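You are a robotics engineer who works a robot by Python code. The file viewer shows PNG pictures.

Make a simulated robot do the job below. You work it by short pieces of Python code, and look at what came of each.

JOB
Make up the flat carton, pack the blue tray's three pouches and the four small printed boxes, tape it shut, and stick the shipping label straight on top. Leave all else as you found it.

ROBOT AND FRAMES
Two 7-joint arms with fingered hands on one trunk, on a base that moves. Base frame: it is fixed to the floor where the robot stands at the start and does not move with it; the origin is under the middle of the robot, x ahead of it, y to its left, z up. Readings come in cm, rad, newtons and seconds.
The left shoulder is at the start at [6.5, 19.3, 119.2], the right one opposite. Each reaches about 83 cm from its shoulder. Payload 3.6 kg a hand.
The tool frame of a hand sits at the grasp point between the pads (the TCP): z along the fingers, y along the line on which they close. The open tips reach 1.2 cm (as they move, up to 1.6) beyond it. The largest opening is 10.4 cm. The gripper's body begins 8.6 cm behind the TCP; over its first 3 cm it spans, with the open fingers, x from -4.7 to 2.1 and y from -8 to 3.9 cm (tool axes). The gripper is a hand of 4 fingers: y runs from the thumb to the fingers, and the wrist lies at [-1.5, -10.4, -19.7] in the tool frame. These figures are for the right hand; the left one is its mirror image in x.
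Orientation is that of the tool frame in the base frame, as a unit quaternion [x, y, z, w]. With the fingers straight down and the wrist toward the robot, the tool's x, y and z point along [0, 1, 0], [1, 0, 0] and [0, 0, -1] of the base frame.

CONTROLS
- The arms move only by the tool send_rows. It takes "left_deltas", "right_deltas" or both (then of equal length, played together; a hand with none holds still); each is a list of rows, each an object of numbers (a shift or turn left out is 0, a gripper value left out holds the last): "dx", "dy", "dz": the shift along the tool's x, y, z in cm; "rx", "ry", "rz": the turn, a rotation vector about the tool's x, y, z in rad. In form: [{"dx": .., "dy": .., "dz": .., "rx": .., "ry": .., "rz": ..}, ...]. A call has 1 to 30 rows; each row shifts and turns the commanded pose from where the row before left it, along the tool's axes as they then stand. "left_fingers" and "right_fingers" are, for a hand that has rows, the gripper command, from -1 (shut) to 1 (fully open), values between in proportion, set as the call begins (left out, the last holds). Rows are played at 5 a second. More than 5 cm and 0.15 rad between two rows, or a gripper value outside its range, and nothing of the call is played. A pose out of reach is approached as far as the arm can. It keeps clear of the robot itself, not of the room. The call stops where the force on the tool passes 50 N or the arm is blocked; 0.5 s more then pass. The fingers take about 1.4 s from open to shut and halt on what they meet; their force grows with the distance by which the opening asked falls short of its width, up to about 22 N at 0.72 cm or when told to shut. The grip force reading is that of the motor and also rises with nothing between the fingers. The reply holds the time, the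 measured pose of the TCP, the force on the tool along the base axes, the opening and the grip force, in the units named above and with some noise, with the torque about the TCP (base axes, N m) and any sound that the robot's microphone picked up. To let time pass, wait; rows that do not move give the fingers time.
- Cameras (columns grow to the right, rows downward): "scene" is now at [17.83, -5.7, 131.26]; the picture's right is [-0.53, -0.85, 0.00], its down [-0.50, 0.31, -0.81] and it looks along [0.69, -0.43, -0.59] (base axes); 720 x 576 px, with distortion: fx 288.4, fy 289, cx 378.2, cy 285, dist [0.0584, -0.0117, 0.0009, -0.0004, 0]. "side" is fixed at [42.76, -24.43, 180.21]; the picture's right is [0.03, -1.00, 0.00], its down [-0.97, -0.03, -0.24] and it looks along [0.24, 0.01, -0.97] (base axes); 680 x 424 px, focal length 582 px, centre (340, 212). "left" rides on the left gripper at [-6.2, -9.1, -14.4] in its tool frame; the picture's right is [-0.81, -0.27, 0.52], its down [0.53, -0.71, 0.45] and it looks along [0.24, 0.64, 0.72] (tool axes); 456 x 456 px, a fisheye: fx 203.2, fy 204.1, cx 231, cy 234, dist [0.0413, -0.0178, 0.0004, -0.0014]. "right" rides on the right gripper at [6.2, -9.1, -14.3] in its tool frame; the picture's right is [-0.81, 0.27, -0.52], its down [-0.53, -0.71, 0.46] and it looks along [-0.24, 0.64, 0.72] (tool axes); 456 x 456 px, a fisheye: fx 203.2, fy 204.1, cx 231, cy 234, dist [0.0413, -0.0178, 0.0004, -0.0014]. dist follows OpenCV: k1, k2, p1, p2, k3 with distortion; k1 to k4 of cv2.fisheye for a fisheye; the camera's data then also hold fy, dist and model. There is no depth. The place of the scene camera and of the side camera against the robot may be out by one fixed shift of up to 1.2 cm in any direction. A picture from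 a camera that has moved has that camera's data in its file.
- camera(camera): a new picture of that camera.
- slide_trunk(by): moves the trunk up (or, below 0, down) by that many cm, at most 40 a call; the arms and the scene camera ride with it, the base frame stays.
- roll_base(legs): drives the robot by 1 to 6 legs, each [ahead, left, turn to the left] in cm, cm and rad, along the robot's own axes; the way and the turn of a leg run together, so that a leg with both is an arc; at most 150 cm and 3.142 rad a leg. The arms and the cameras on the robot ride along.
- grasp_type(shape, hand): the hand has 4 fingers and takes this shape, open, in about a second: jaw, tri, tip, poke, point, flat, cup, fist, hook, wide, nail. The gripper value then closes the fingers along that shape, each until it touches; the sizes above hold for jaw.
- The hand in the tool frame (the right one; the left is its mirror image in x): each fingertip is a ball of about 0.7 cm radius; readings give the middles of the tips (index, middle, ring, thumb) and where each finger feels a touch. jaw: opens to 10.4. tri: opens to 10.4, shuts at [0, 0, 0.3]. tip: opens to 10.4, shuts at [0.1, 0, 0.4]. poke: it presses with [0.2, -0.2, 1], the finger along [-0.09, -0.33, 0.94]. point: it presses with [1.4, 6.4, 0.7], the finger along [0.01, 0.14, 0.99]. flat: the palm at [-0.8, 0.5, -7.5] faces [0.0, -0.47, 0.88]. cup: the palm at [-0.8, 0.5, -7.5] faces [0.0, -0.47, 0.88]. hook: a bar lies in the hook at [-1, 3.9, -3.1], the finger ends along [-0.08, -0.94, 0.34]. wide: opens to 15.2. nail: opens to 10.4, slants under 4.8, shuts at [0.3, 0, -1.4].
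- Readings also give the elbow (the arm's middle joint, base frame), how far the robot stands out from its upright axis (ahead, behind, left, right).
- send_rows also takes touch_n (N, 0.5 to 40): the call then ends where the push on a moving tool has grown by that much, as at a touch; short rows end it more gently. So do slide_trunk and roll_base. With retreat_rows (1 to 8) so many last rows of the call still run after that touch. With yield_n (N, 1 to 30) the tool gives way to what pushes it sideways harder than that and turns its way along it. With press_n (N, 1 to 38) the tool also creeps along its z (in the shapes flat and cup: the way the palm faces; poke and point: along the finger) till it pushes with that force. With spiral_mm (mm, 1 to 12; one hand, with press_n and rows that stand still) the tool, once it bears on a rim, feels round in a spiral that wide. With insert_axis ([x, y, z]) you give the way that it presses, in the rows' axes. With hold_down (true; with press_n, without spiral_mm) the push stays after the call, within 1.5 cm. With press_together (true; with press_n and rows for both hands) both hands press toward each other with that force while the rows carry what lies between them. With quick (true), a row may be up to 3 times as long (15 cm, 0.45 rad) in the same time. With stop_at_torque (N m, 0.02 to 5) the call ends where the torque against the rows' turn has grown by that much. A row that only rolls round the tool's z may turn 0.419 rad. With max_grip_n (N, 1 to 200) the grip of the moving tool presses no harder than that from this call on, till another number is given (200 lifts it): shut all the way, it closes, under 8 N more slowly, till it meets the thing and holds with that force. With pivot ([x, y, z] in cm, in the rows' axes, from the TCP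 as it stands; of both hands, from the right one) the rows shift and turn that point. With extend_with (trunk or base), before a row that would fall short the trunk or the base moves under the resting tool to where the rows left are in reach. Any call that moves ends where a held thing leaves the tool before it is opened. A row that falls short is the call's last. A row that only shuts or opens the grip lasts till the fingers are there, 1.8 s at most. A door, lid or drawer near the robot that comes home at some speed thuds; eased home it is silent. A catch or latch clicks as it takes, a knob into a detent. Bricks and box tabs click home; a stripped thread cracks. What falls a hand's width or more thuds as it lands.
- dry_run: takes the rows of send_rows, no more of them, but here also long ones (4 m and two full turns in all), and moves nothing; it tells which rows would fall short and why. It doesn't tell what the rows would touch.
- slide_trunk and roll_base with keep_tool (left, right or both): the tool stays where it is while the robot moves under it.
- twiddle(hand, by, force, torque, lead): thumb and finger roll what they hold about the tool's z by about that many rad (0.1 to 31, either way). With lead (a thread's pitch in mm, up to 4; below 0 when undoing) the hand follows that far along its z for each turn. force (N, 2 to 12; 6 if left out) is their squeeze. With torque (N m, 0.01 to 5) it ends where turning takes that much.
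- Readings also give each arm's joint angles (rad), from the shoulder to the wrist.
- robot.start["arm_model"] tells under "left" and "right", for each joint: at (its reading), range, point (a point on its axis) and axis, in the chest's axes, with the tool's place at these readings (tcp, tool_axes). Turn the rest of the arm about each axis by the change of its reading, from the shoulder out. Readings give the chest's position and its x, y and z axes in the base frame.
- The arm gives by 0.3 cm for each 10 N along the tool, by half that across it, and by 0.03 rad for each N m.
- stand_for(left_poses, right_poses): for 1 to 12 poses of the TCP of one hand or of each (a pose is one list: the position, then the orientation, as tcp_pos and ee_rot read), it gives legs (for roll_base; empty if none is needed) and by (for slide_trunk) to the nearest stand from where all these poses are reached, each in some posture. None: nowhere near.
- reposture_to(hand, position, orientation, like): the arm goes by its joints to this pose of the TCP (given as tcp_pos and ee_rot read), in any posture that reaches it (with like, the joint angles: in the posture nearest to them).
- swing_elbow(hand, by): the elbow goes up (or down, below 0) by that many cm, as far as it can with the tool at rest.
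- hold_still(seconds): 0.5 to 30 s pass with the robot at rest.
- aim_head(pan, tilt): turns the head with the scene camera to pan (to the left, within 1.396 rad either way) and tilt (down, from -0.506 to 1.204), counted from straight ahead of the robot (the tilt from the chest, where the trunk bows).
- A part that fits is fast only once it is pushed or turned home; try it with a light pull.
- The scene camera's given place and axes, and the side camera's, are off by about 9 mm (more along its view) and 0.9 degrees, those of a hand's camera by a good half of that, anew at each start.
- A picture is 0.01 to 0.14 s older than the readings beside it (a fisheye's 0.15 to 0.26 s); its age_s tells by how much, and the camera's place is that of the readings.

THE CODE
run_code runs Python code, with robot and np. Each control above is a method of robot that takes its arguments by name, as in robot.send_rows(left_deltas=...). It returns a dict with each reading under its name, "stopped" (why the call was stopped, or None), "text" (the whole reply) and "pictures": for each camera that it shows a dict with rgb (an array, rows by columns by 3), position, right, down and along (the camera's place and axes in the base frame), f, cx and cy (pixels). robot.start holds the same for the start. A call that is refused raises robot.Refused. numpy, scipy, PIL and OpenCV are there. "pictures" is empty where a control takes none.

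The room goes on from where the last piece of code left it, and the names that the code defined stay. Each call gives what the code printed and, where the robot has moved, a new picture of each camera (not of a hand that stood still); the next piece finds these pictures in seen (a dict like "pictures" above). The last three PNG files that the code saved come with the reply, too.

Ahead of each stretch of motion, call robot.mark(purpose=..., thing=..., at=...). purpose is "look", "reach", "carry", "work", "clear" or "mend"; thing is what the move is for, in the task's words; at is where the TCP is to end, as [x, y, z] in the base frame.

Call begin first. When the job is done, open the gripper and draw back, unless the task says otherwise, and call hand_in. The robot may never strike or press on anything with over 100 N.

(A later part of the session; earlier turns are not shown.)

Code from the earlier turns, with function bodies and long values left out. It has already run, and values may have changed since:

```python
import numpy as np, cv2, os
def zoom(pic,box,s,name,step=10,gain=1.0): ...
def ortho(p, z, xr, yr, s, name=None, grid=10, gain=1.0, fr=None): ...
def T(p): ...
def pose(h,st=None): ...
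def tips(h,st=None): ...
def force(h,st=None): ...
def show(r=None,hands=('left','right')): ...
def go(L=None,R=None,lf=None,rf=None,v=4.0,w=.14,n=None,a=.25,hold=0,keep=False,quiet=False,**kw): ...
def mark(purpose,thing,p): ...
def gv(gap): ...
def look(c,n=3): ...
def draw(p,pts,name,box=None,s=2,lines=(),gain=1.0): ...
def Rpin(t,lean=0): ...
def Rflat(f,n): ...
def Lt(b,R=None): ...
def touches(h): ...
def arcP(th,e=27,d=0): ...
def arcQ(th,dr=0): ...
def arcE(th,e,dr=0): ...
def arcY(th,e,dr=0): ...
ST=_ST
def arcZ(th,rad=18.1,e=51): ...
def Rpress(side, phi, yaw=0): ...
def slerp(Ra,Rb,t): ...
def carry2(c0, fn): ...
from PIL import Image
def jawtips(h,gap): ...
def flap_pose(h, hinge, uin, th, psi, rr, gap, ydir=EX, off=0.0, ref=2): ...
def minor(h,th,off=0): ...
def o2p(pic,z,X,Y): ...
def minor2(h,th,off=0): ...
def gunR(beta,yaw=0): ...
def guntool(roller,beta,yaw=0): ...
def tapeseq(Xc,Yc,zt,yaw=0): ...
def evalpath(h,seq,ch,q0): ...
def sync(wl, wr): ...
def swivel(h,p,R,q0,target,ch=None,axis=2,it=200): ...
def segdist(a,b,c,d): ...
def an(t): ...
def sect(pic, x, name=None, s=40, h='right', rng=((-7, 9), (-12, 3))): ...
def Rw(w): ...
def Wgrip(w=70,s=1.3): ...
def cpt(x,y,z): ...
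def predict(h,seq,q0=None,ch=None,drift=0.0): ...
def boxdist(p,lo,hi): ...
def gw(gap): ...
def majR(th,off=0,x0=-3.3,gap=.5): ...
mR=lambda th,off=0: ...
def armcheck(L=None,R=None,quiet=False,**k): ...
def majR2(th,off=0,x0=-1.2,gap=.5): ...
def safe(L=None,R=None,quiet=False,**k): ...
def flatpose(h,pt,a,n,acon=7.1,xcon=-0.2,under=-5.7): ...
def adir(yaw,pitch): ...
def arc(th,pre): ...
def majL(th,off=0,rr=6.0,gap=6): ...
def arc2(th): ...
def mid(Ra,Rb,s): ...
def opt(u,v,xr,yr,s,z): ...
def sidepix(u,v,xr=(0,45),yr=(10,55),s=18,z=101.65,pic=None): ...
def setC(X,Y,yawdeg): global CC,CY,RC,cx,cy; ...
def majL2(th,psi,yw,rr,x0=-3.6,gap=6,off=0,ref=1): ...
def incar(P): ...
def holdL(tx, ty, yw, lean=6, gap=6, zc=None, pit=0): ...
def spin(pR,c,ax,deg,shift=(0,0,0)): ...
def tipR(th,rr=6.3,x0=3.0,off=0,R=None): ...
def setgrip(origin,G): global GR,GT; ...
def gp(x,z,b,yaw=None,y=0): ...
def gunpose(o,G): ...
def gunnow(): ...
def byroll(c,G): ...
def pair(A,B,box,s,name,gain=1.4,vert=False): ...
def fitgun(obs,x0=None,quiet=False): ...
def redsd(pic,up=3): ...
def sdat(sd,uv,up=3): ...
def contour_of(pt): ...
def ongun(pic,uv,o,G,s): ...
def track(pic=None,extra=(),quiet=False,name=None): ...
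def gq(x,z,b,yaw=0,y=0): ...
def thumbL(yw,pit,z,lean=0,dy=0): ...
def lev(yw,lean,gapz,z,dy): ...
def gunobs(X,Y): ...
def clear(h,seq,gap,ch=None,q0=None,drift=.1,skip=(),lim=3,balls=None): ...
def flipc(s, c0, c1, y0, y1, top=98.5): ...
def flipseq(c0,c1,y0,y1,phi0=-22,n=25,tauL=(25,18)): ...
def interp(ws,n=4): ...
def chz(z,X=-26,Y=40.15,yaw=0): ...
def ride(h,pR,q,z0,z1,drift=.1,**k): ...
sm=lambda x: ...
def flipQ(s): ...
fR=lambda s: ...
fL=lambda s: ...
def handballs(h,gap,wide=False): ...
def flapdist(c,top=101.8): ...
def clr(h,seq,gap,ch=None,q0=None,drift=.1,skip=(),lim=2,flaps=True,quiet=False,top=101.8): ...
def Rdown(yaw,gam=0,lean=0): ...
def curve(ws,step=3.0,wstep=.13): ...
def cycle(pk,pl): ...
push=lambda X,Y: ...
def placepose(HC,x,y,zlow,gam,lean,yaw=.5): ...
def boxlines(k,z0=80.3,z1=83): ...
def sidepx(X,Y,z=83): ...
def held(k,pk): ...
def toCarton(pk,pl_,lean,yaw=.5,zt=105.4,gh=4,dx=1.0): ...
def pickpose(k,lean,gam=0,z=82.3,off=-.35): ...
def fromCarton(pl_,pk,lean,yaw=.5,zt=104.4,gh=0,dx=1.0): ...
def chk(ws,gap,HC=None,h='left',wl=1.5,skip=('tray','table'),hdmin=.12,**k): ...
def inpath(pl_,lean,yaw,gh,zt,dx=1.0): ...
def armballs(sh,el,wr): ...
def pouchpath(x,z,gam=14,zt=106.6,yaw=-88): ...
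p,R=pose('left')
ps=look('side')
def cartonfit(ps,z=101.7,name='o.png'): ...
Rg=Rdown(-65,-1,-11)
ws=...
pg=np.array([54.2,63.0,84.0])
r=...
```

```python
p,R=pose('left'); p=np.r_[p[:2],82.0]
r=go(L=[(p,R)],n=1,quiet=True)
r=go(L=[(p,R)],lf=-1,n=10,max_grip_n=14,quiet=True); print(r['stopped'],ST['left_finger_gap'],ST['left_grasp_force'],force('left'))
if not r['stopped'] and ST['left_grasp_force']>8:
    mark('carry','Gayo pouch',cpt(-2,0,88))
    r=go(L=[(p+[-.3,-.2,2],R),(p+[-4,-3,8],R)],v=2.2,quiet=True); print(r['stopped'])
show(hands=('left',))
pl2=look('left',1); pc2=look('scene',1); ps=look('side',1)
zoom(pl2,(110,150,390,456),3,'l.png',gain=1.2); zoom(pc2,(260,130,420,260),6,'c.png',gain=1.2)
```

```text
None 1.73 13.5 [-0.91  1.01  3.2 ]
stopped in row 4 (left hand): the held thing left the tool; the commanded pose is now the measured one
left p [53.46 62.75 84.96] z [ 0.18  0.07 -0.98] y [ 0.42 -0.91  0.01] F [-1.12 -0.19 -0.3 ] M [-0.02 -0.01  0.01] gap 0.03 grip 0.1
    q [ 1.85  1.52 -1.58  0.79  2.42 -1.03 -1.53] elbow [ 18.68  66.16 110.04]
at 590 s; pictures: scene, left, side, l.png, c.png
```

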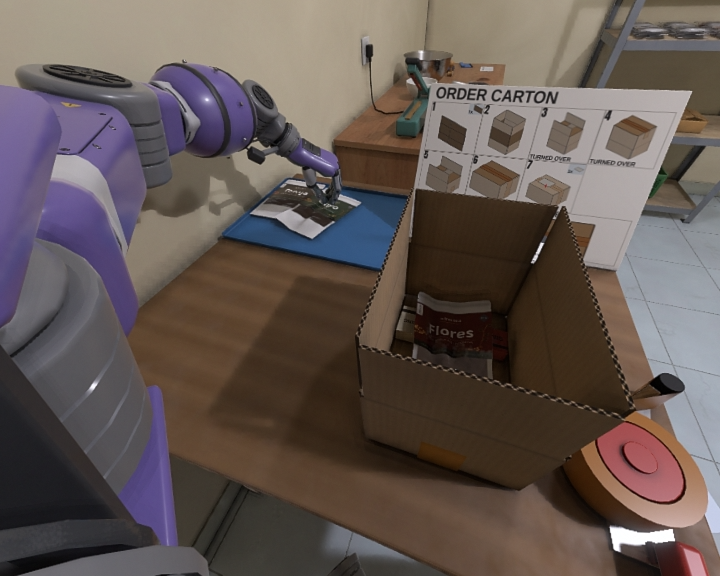

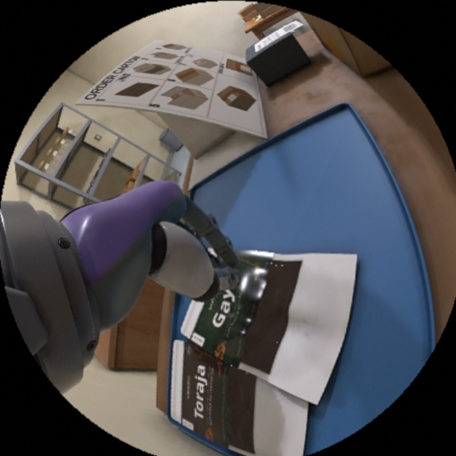

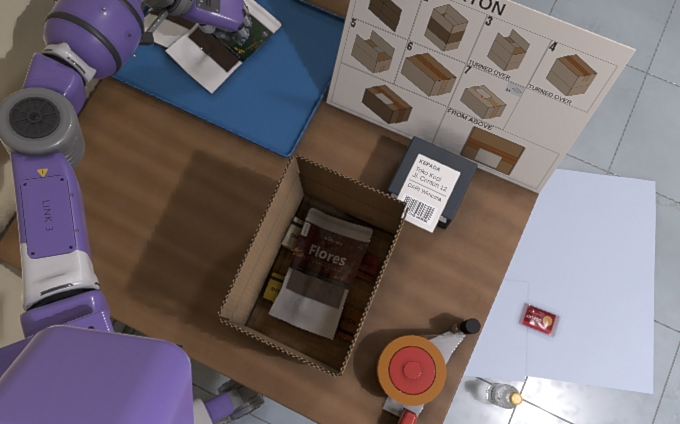

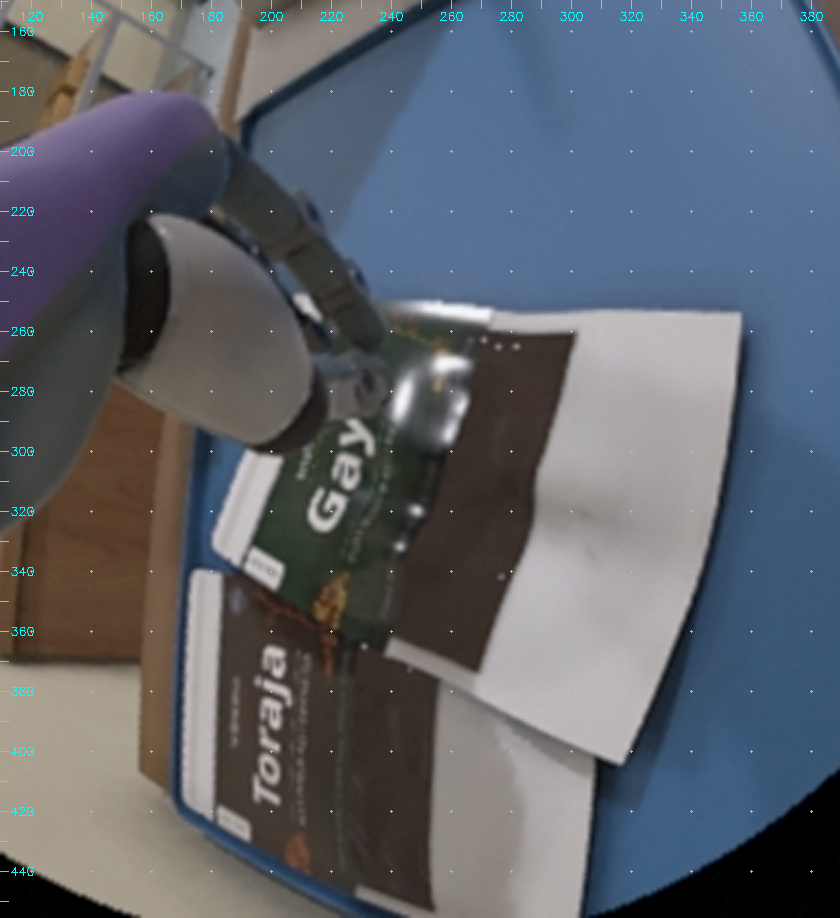

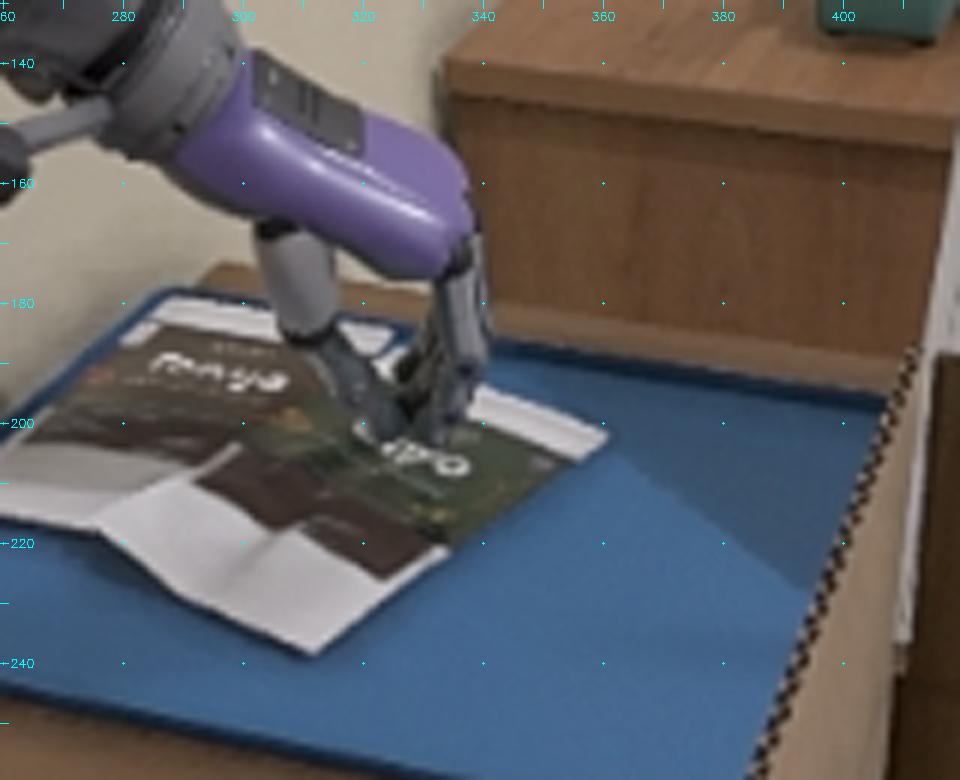

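```python
ps=look('side'); pl2=look('left')
ortho(ps,81.3,(36,70),(38,84),22,'o2.png',grid=2,gain=1.3); ortho(pl2,81.3,(36,70),(38,84),22,'o1.png',grid=2,gain=1.3);
```

```text
at 590 s; pictures: o2.png, o1.png
```

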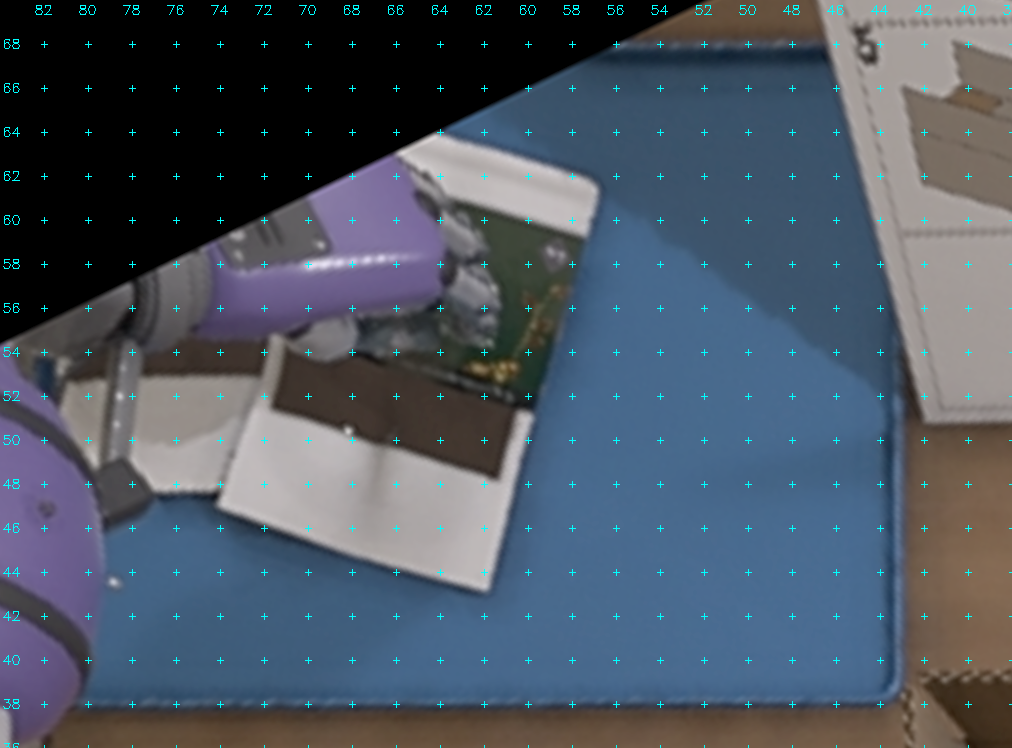

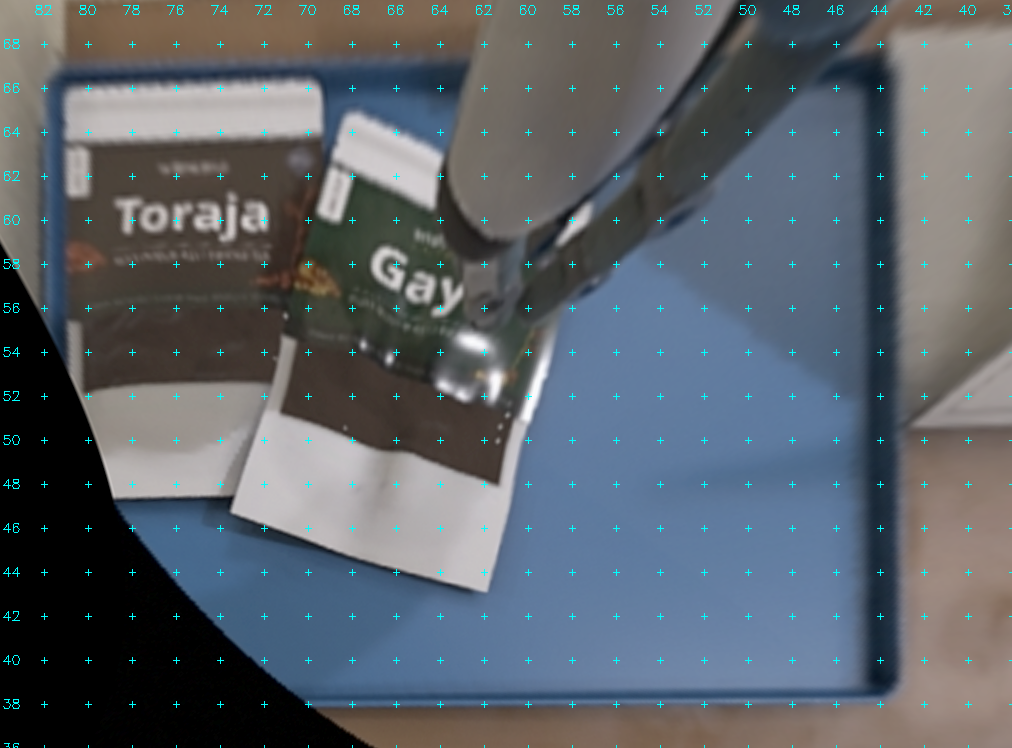

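```python
Rg=Rdown(-65,-1,-11); a=np.array([52,64.6,82.0]); b=np.array([49.3,52.6,82.0]); Rb=Rdown(-49.6,-1,-11)
ws=[(a+[.4,-.4,2.4],Rg),(a,Rg)]; w2=[(a*.6+b*.4+[-.3,0,0],mid(Rg,Rb,.45)),(b,Rb)]
if chk(ws+w2,5.5,None,v=2.5):
    mark('mend','Gayo pouch',b)
    r=go(L=ws[:1],lf=gw(5.5),n=4,quiet=True)
    r=go(L=ws[1:],v=.8,quiet=True); print(r['stopped'],force('left'))
    if not r['stopped']:
        r=go(L=w2,v=1.6,quiet=True); print(r['stopped'],force('left'))
show(hands=('left',))
ps=look('side'); pl2=look('left')
ortho(ps,81.3,(36,70),(38,84),22,'o2.png',grid=2,gain=1.3); ortho(pl2,81.3,(36,70),(38,84),22,'o1.png',grid=2,gain=1.3);
```

```text
left err 0.01 marg 0.27 5 {'wall': (5.1, 'wrist', 2)} elbow [ 16.  70. 112.]
  rows 11 arm-wall 5.2
None [-0.77 -0.24  1.  ]
None [ 0.55  0.48 -0.2 ]
left p [49.36 52.64 82.2 ] z [ 0.16  0.11 -0.98] y [ 0.64 -0.76  0.02] F [ 0.55  0.48 -0.2 ] M [ 0.01 -0.04 -0.01] gap 5.42 grip 0.1
    q [ 1.61  1.69 -1.44  1.51  1.82 -0.51 -0.56] elbow [ 15.44  69.45 111.92]
at 594 s; pictures: scene, left, side, o2.png, o1.png
```

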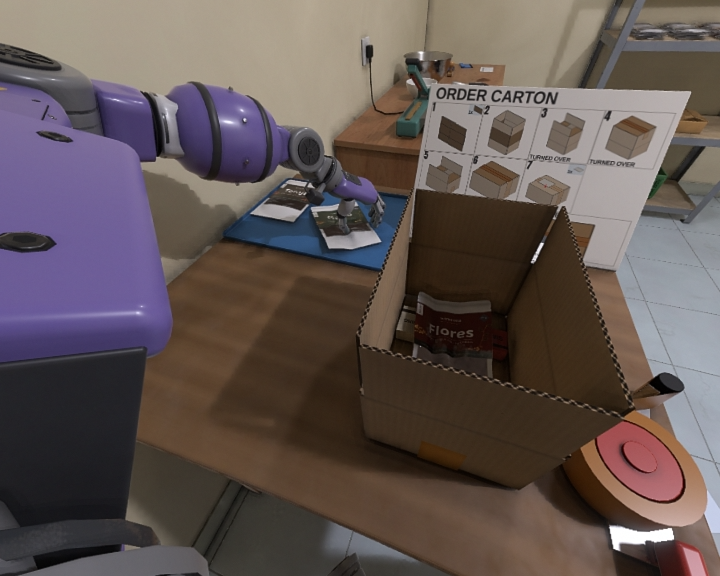

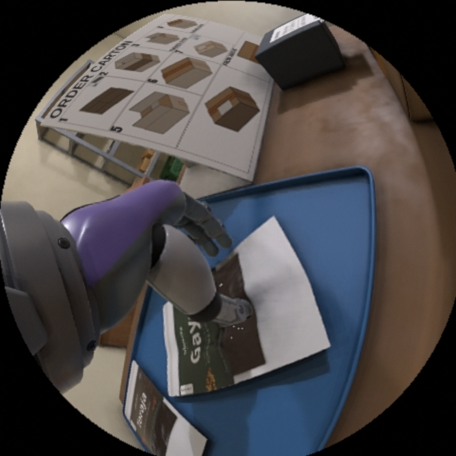

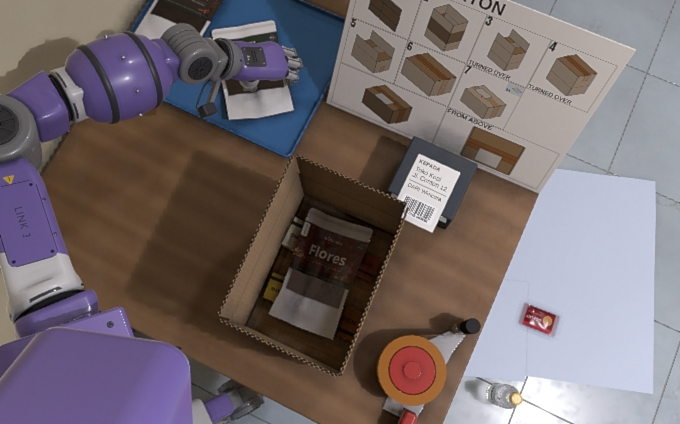

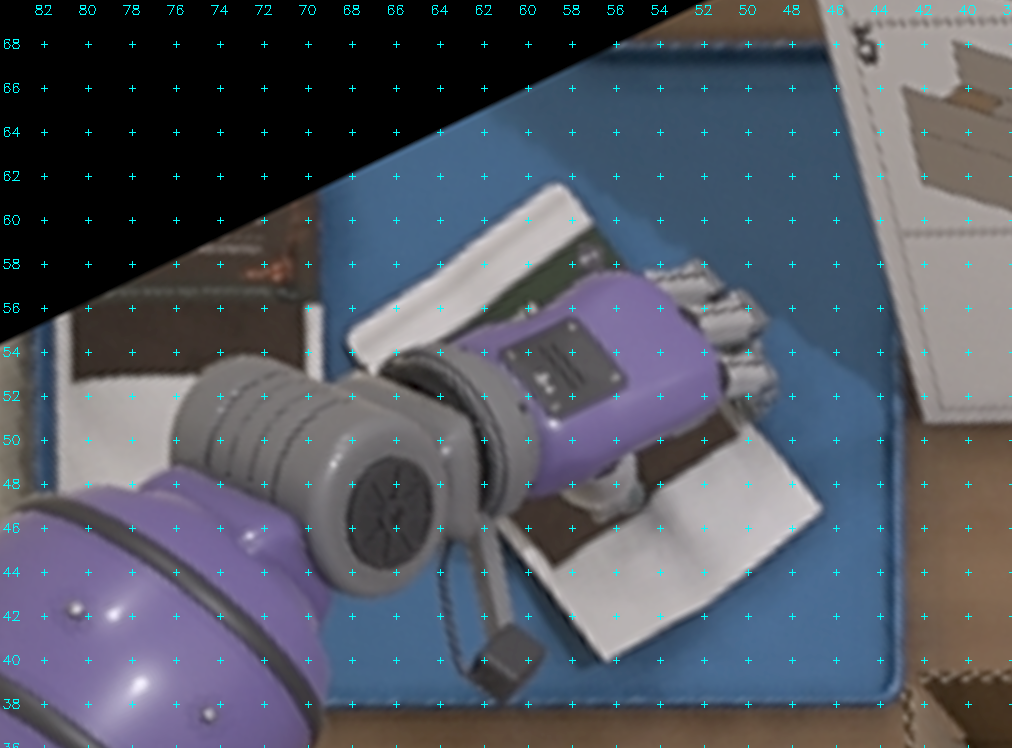

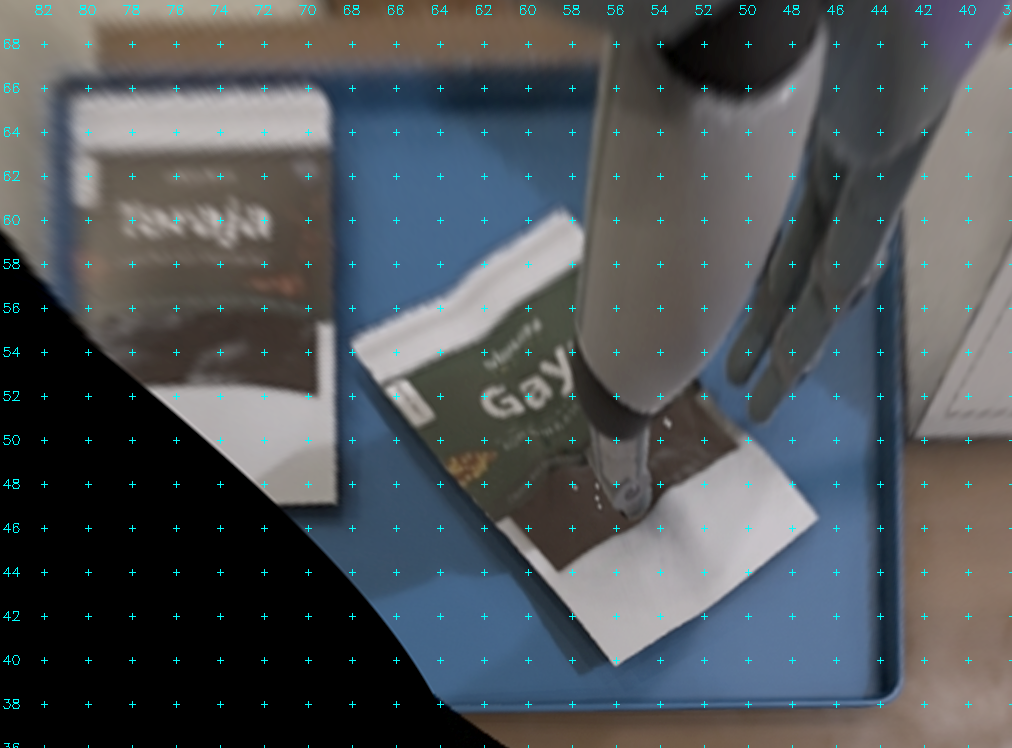

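```python
p,R=pose('left'); Rg=Rdown(-51,-1,-12); a=np.array([48.3,55.75,83.4])
ws=[(p+[0,0,1.6],R),(np.r_[(p[:2]+a[:2])/2,84.3],Rg),(a,Rg)]
mark('reach','Gayo pouch',a-[0,0,1.4])
r=go(L=ws,v=1.6,quiet=True); print(r['stopped'])
r=go(L=[(a-[0,0,1.65],Rg)],v=.5,touch_n=2.6,quiet=True); print(r['stopped'],force('left'),pose('left')[0]); print(tips('left').round(2))
pl1=look('left',1)
p,R=pose('left')
r=go(L=[(np.r_[a[:2],min(p[2],81.95)],Rg)],lf=-1,n=13,max_grip_n=20,quiet=True); print(r['stopped'],ST['left_finger_gap'],ST['left_grasp_force'],force('left')); print(tips('left').round(2))
pl2=look('left',1); pc2=look('scene',1)
pair(pl1,pl2,(130,170,370,430),2.6,'l.png',gain=1.2); zoom(pc2,(280,160,420,270),6,'c.png',gain=1.2)
```

```text
None
None [-0.27  0.1   1.8 ] [48.18 55.63 81.94]
[[49.95 52.65 81.46]
 [51.36 53.68 81.87]
 [52.53 54.67 82.6 ]
 [45.99 58.39 81.54]]
stopped in row 13 (left hand): the held thing left the tool; the commanded pose is now the measured one 0.01 0.1 [-0.71  0.33  1.5 ]
[[48.75 54.36 81.31]
 [49.2  56.39 81.81]
 [50.55 57.36 82.36]
 [47.96 55.93 81.57]]
at 601 s; pictures: scene, left, side, l.png, c.png
```

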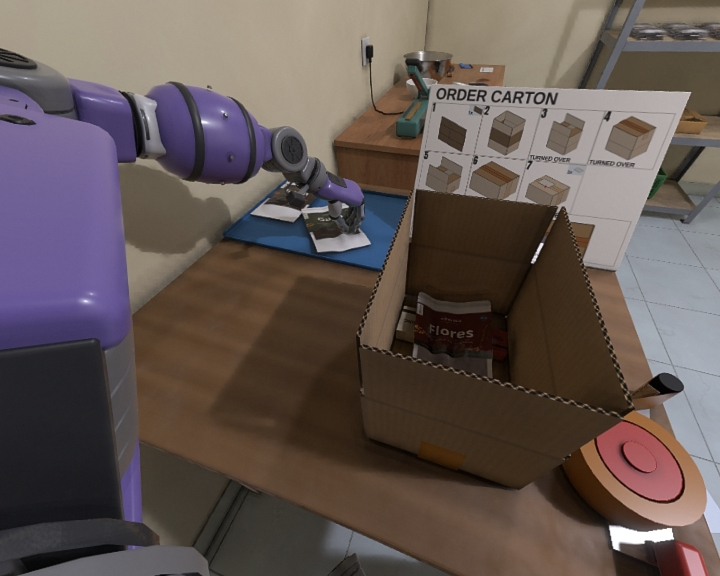

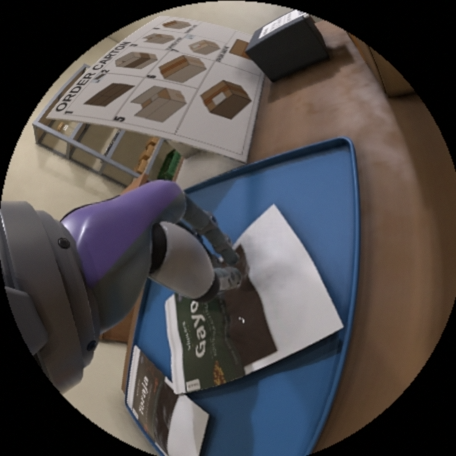

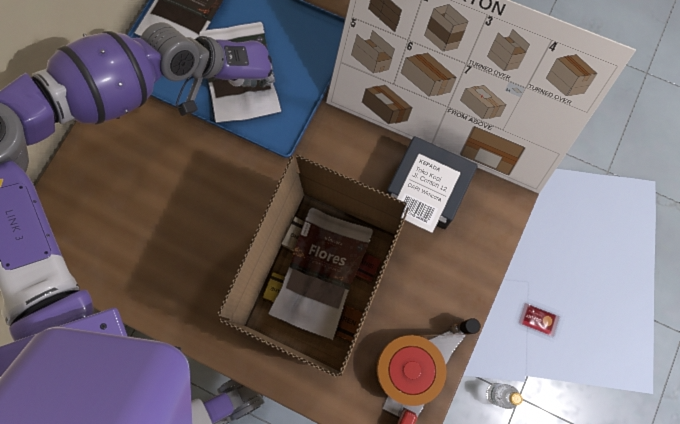

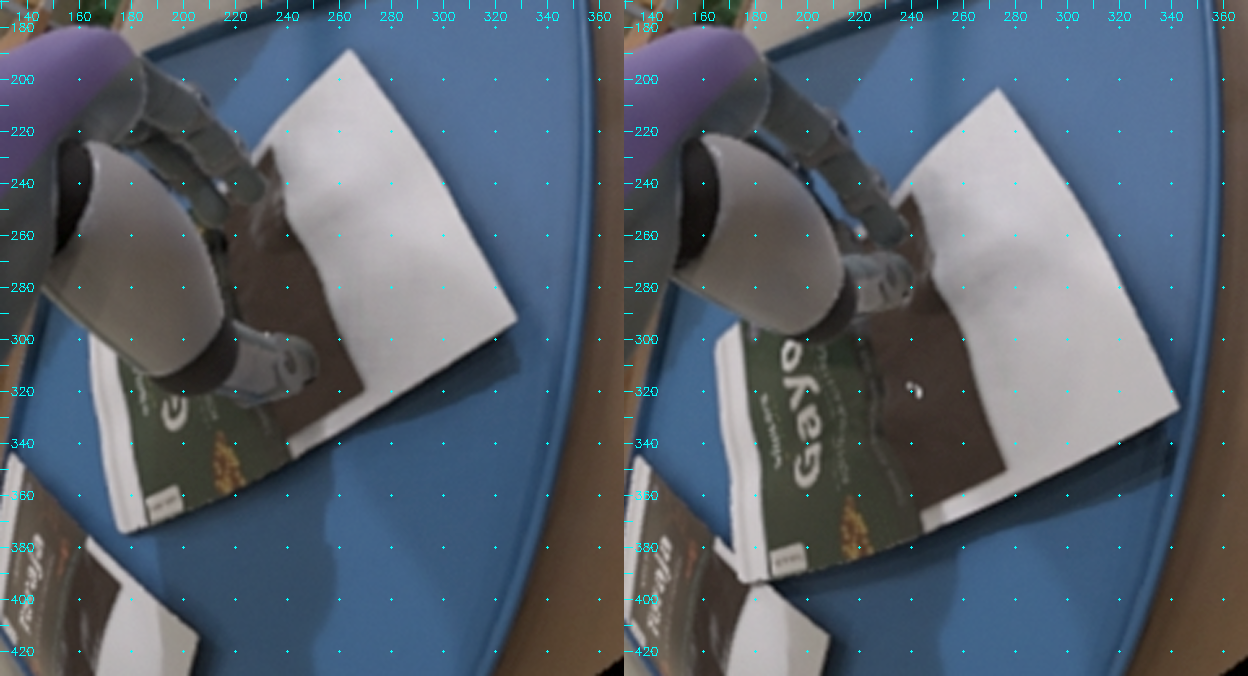

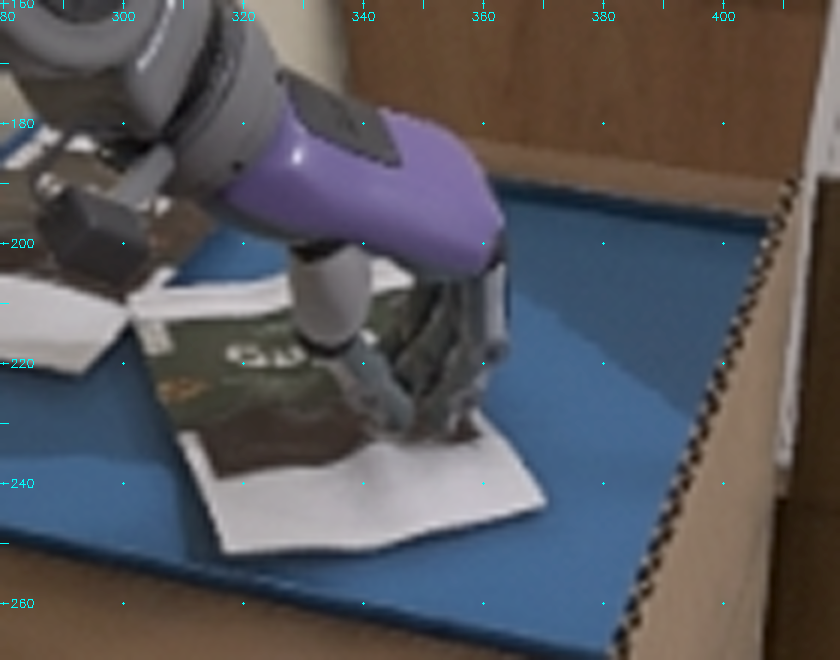

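```python
ps=look('side'); pl2=look('left')
ortho(ps,81.4,(36,70),(38,84),22,'o2.png',grid=2,gain=1.3); ortho(pl2,81.4,(36,70),(38,84),22,'o1.png',grid=2,gain=1.3); show(hands=('left',))
```

```text
left p [48.38 55.58 81.87] z [ 0.17  0.12 -0.98] y [ 0.62 -0.78  0.01] F [-0.71  0.33  1.5 ] M [-0.04  0.01 -0.01] gap 0.01 grip 0.1
    q [ 1.69  1.74 -1.55  1.5   1.96 -0.51 -0.75] elbow [ 14.01  70.54 112.64]
at 601 s; pictures: o2.png, o1.png
```

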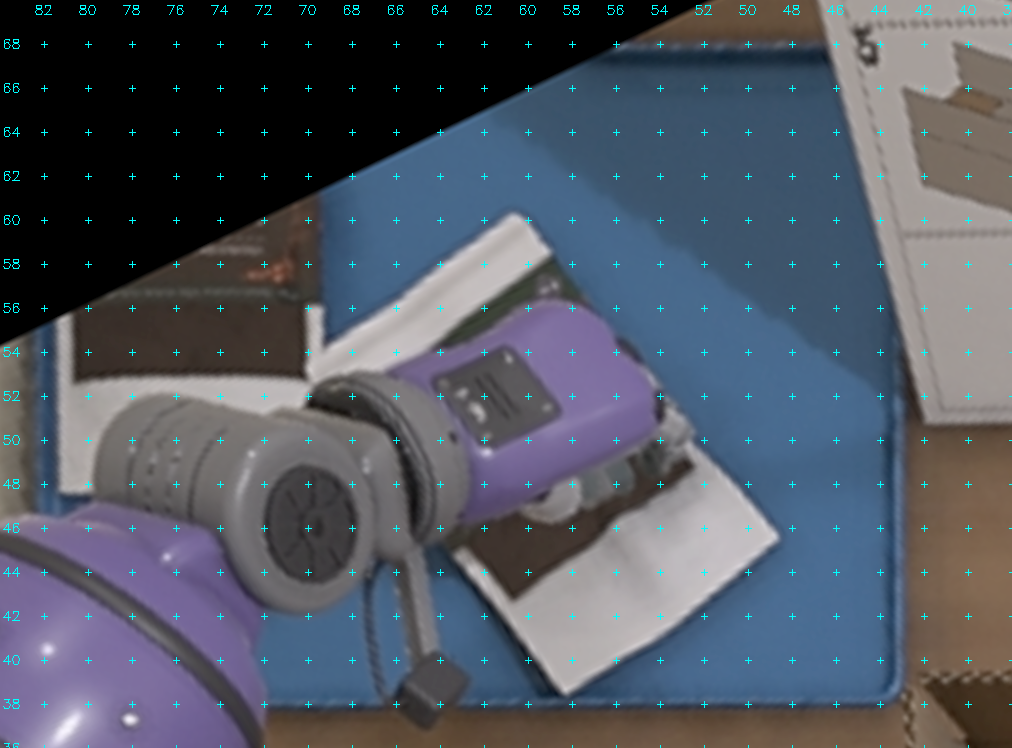

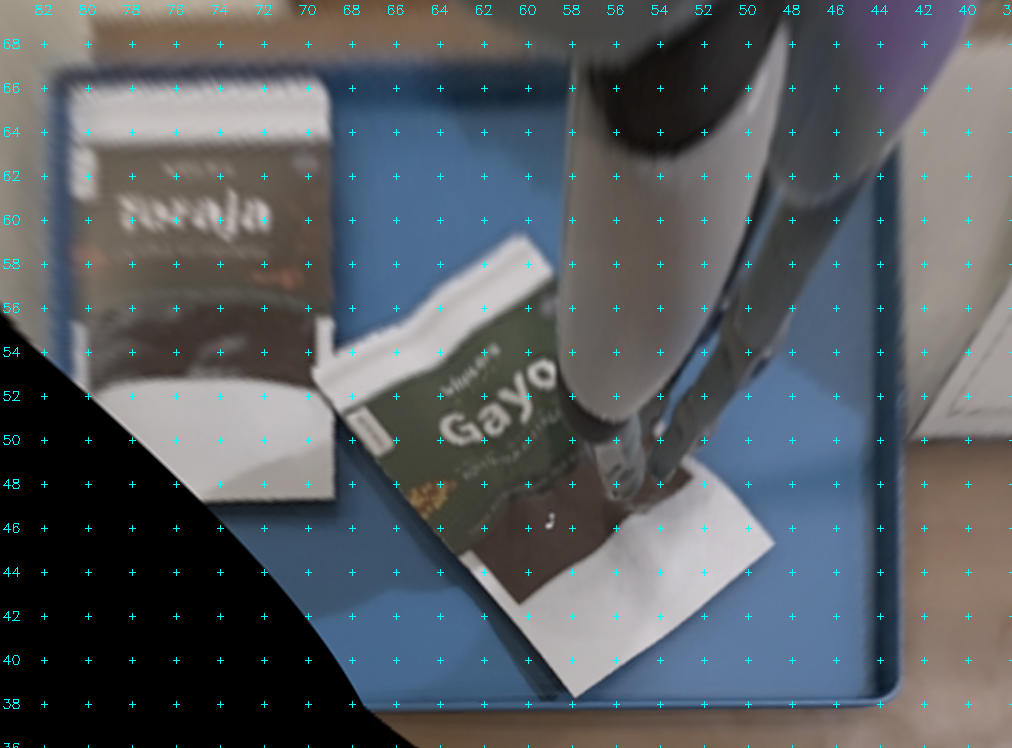

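```python
p,R=pose('left'); Rg=Rdown(-51,0,-3); a=np.array([48.2,58.5,83.6])
ws=[(p+[0,0,2.2],R),(a+[0,0,.5],Rg),(a,Rg)]
if chk(ws+[(a-[0,0,3],Rg)],13.5,None,v=1.5):
    mark('mend','Gayo pouch',a-[0,0,2.7])
    r=go(L=ws[:1],n=2,quiet=True)
    r=go(L=ws[1:],lf=gw(13.5),n=6,quiet=True); print(r['stopped'])
    p,R=pose('left'); tt=(tips('left')-p)@R; print(ST['left_finger_gap'],tt.round(2))
    pl1=look('left'); ps=look('side')
    draw(pl1,[np.r_[t[:2],81.3] for t in tips('left')],'l.png',box=(130,150,380,430),s=3.5,gain=1.2)
    print(tips('left').round(2))
    ortho(pl1,81.4,(36,70),(38,84),22,'o1.png',grid=2,gain=1.3)
```

```text
left err 0.00 marg 0.53 5 {'wall': (6.2, 'elbow', 1)} elbow [ 15.  70. 111.]
  rows 8 arm-wall 6.2
None
13.45 [[-0.67  7.37 -0.75]
 [ 1.07  7.5  -0.48]
 [ 2.79  7.54 -0.98]
 [ 0.04 -7.54 -0.74]]
[[52.26 52.25 84.22]
 [53.71 53.25 84.03]
 [55.05 54.28 84.62]
 [43.47 64.31 84.18]]
at 604 s; pictures: scene, left, side, l.png, o1.png
```

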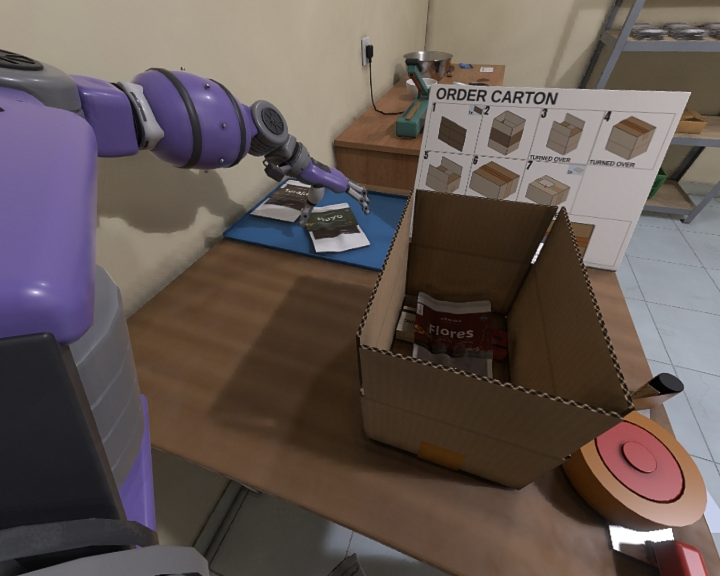

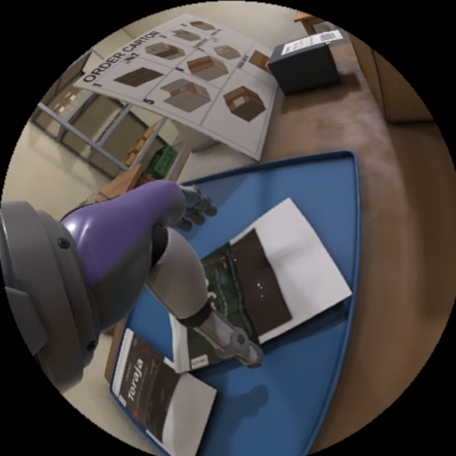

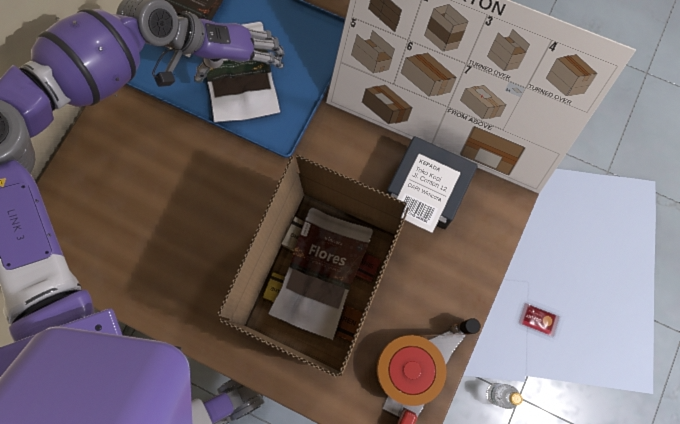

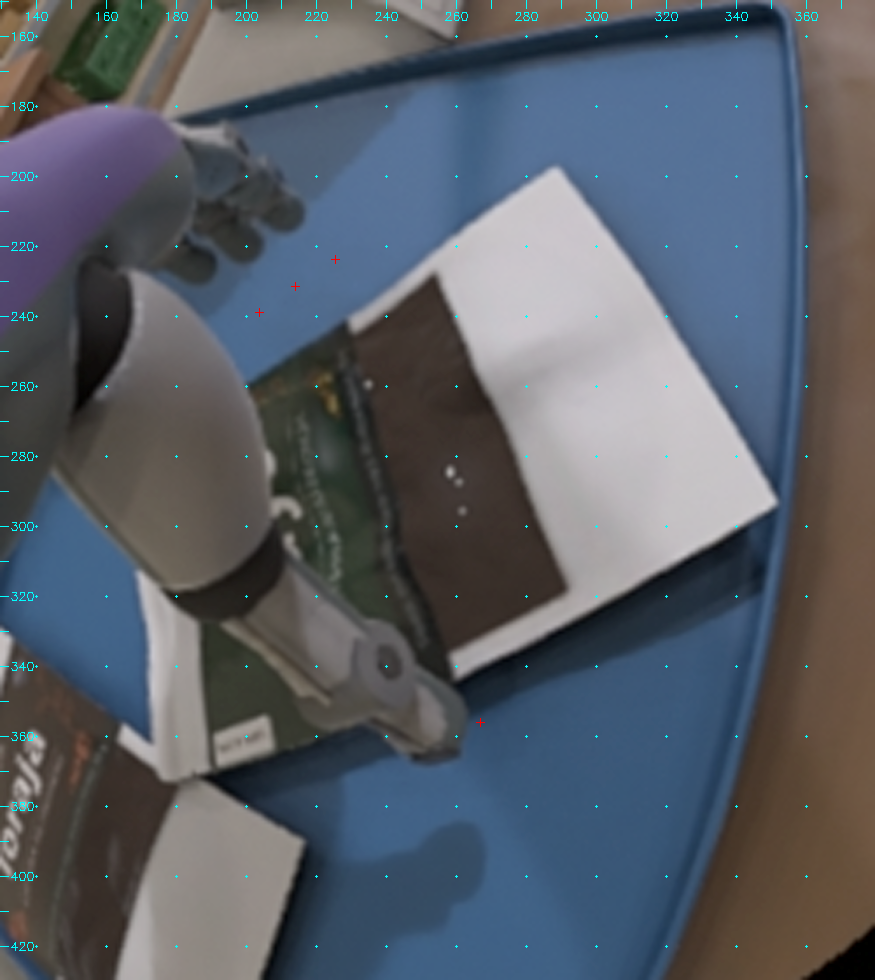

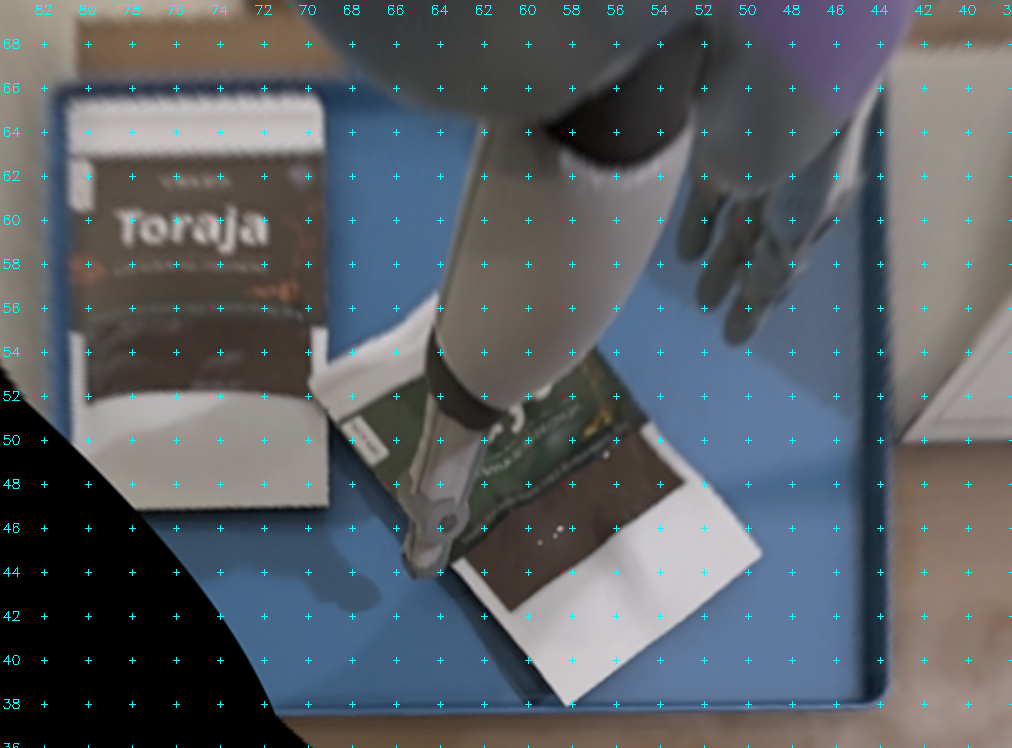

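```python
a=np.array([48.2,58.5,81.25])-Rg[:,1]*.4
r=go(L=[(a,Rg)],v=1.0,quiet=True); print(r['stopped'],force('left'),tips('left')[:,2].round(2))
r=go(L=[(a+[0,0,.3],Rg)],lf=gw(7),n=2,hold=3,max_grip_n=12,quiet=True); print(r['stopped'],ST['left_finger_gap'],ST['left_grasp_force'],force('left'),tips('left')[:,2].round(2))
pl2=look('left',1); pc2=look('scene',1)
zoom(pl2,(130,150,380,430),3.5,'l.png',gain=1.2); zoom(pc2,(280,160,420,270),6,'c.png',gain=1.2)
```

```text
None [-0.03  0.54  0.  ] [82.18 82.01 82.6  82.29]
None 8.7 12.0 [ 0.46 -1.    4.  ] [81.25 81.51 81.86 81.47]
at 607 s; pictures: scene, left, side, l.png, c.png
```

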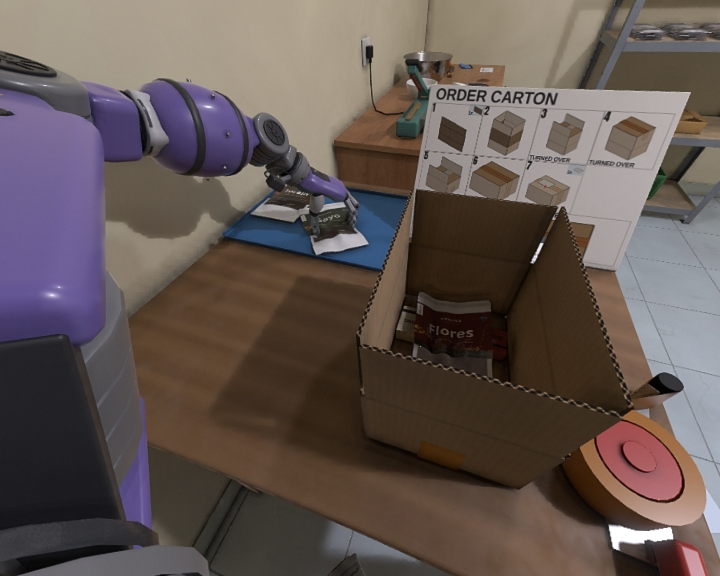

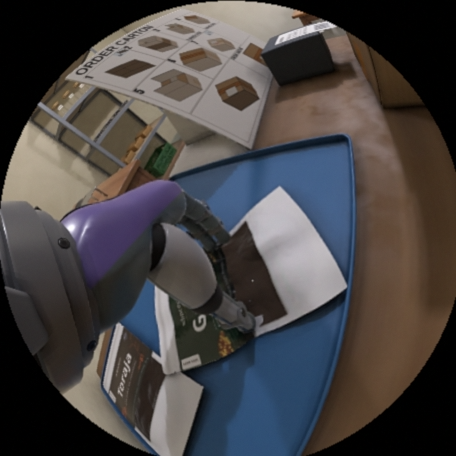

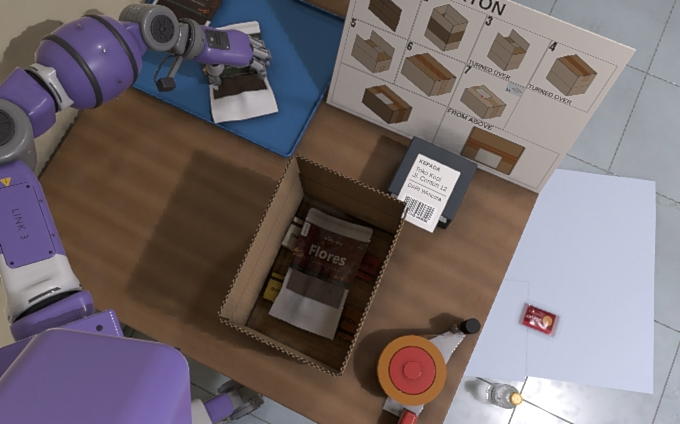

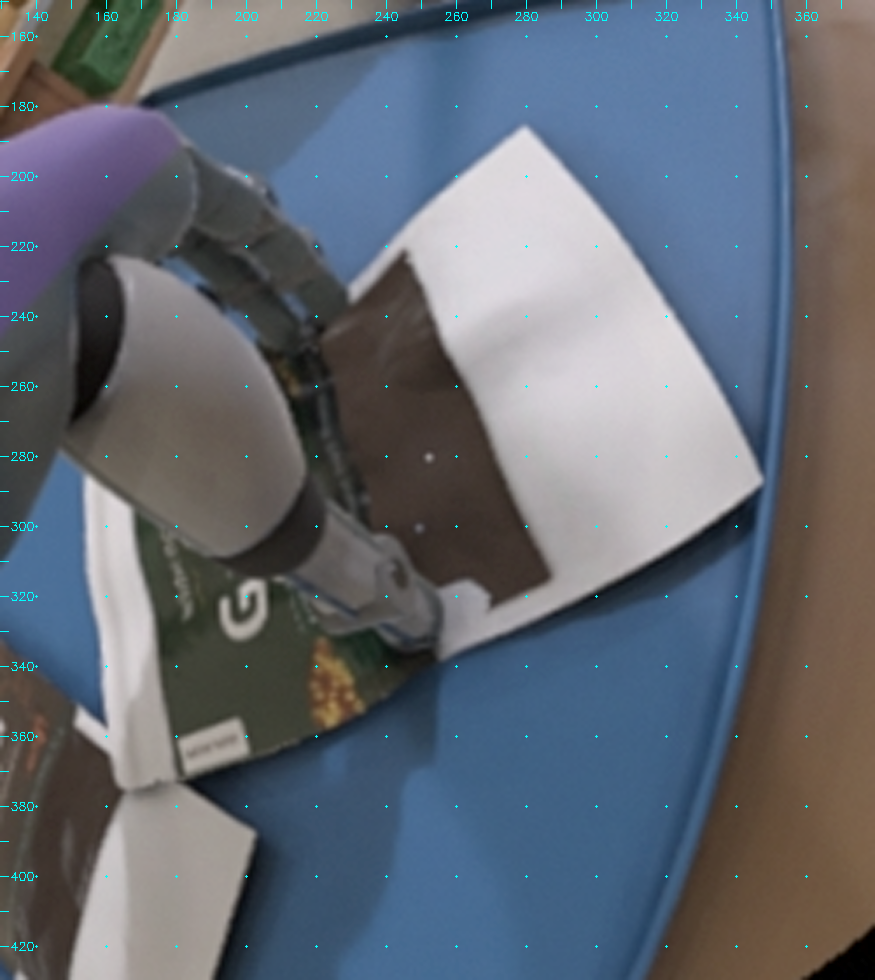

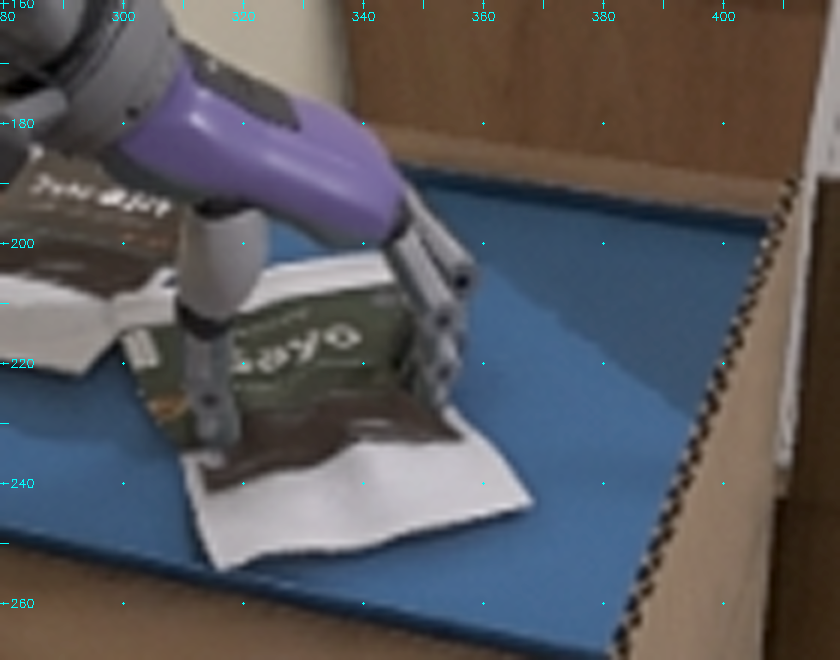

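```python
r=go(L=[(a+[0,0,.3],Rg)],lf=gw(2.8),n=7,max_grip_n=22,quiet=True); print(r['stopped'],ST['left_finger_gap'],ST['left_grasp_force'],force('left'),tips('left').round(2))
pl2=look('left',1); pc2=look('scene',1)
zoom(pl2,(130,150,380,430),3.5,'l.png',gain=1.2); zoom(pc2,(280,160,420,270),6,'c.png',gain=1.2)
```

```text
None 1.38 0.9 [ 1.68 -0.77  7.4 ] [[48.03 57.64 81.43]
 [49.46 58.66 81.47]
 [50.6  59.97 81.75]
 [46.97 59.83 81.64]]
at 609 s; pictures: scene, left, side, l.png, c.png
```

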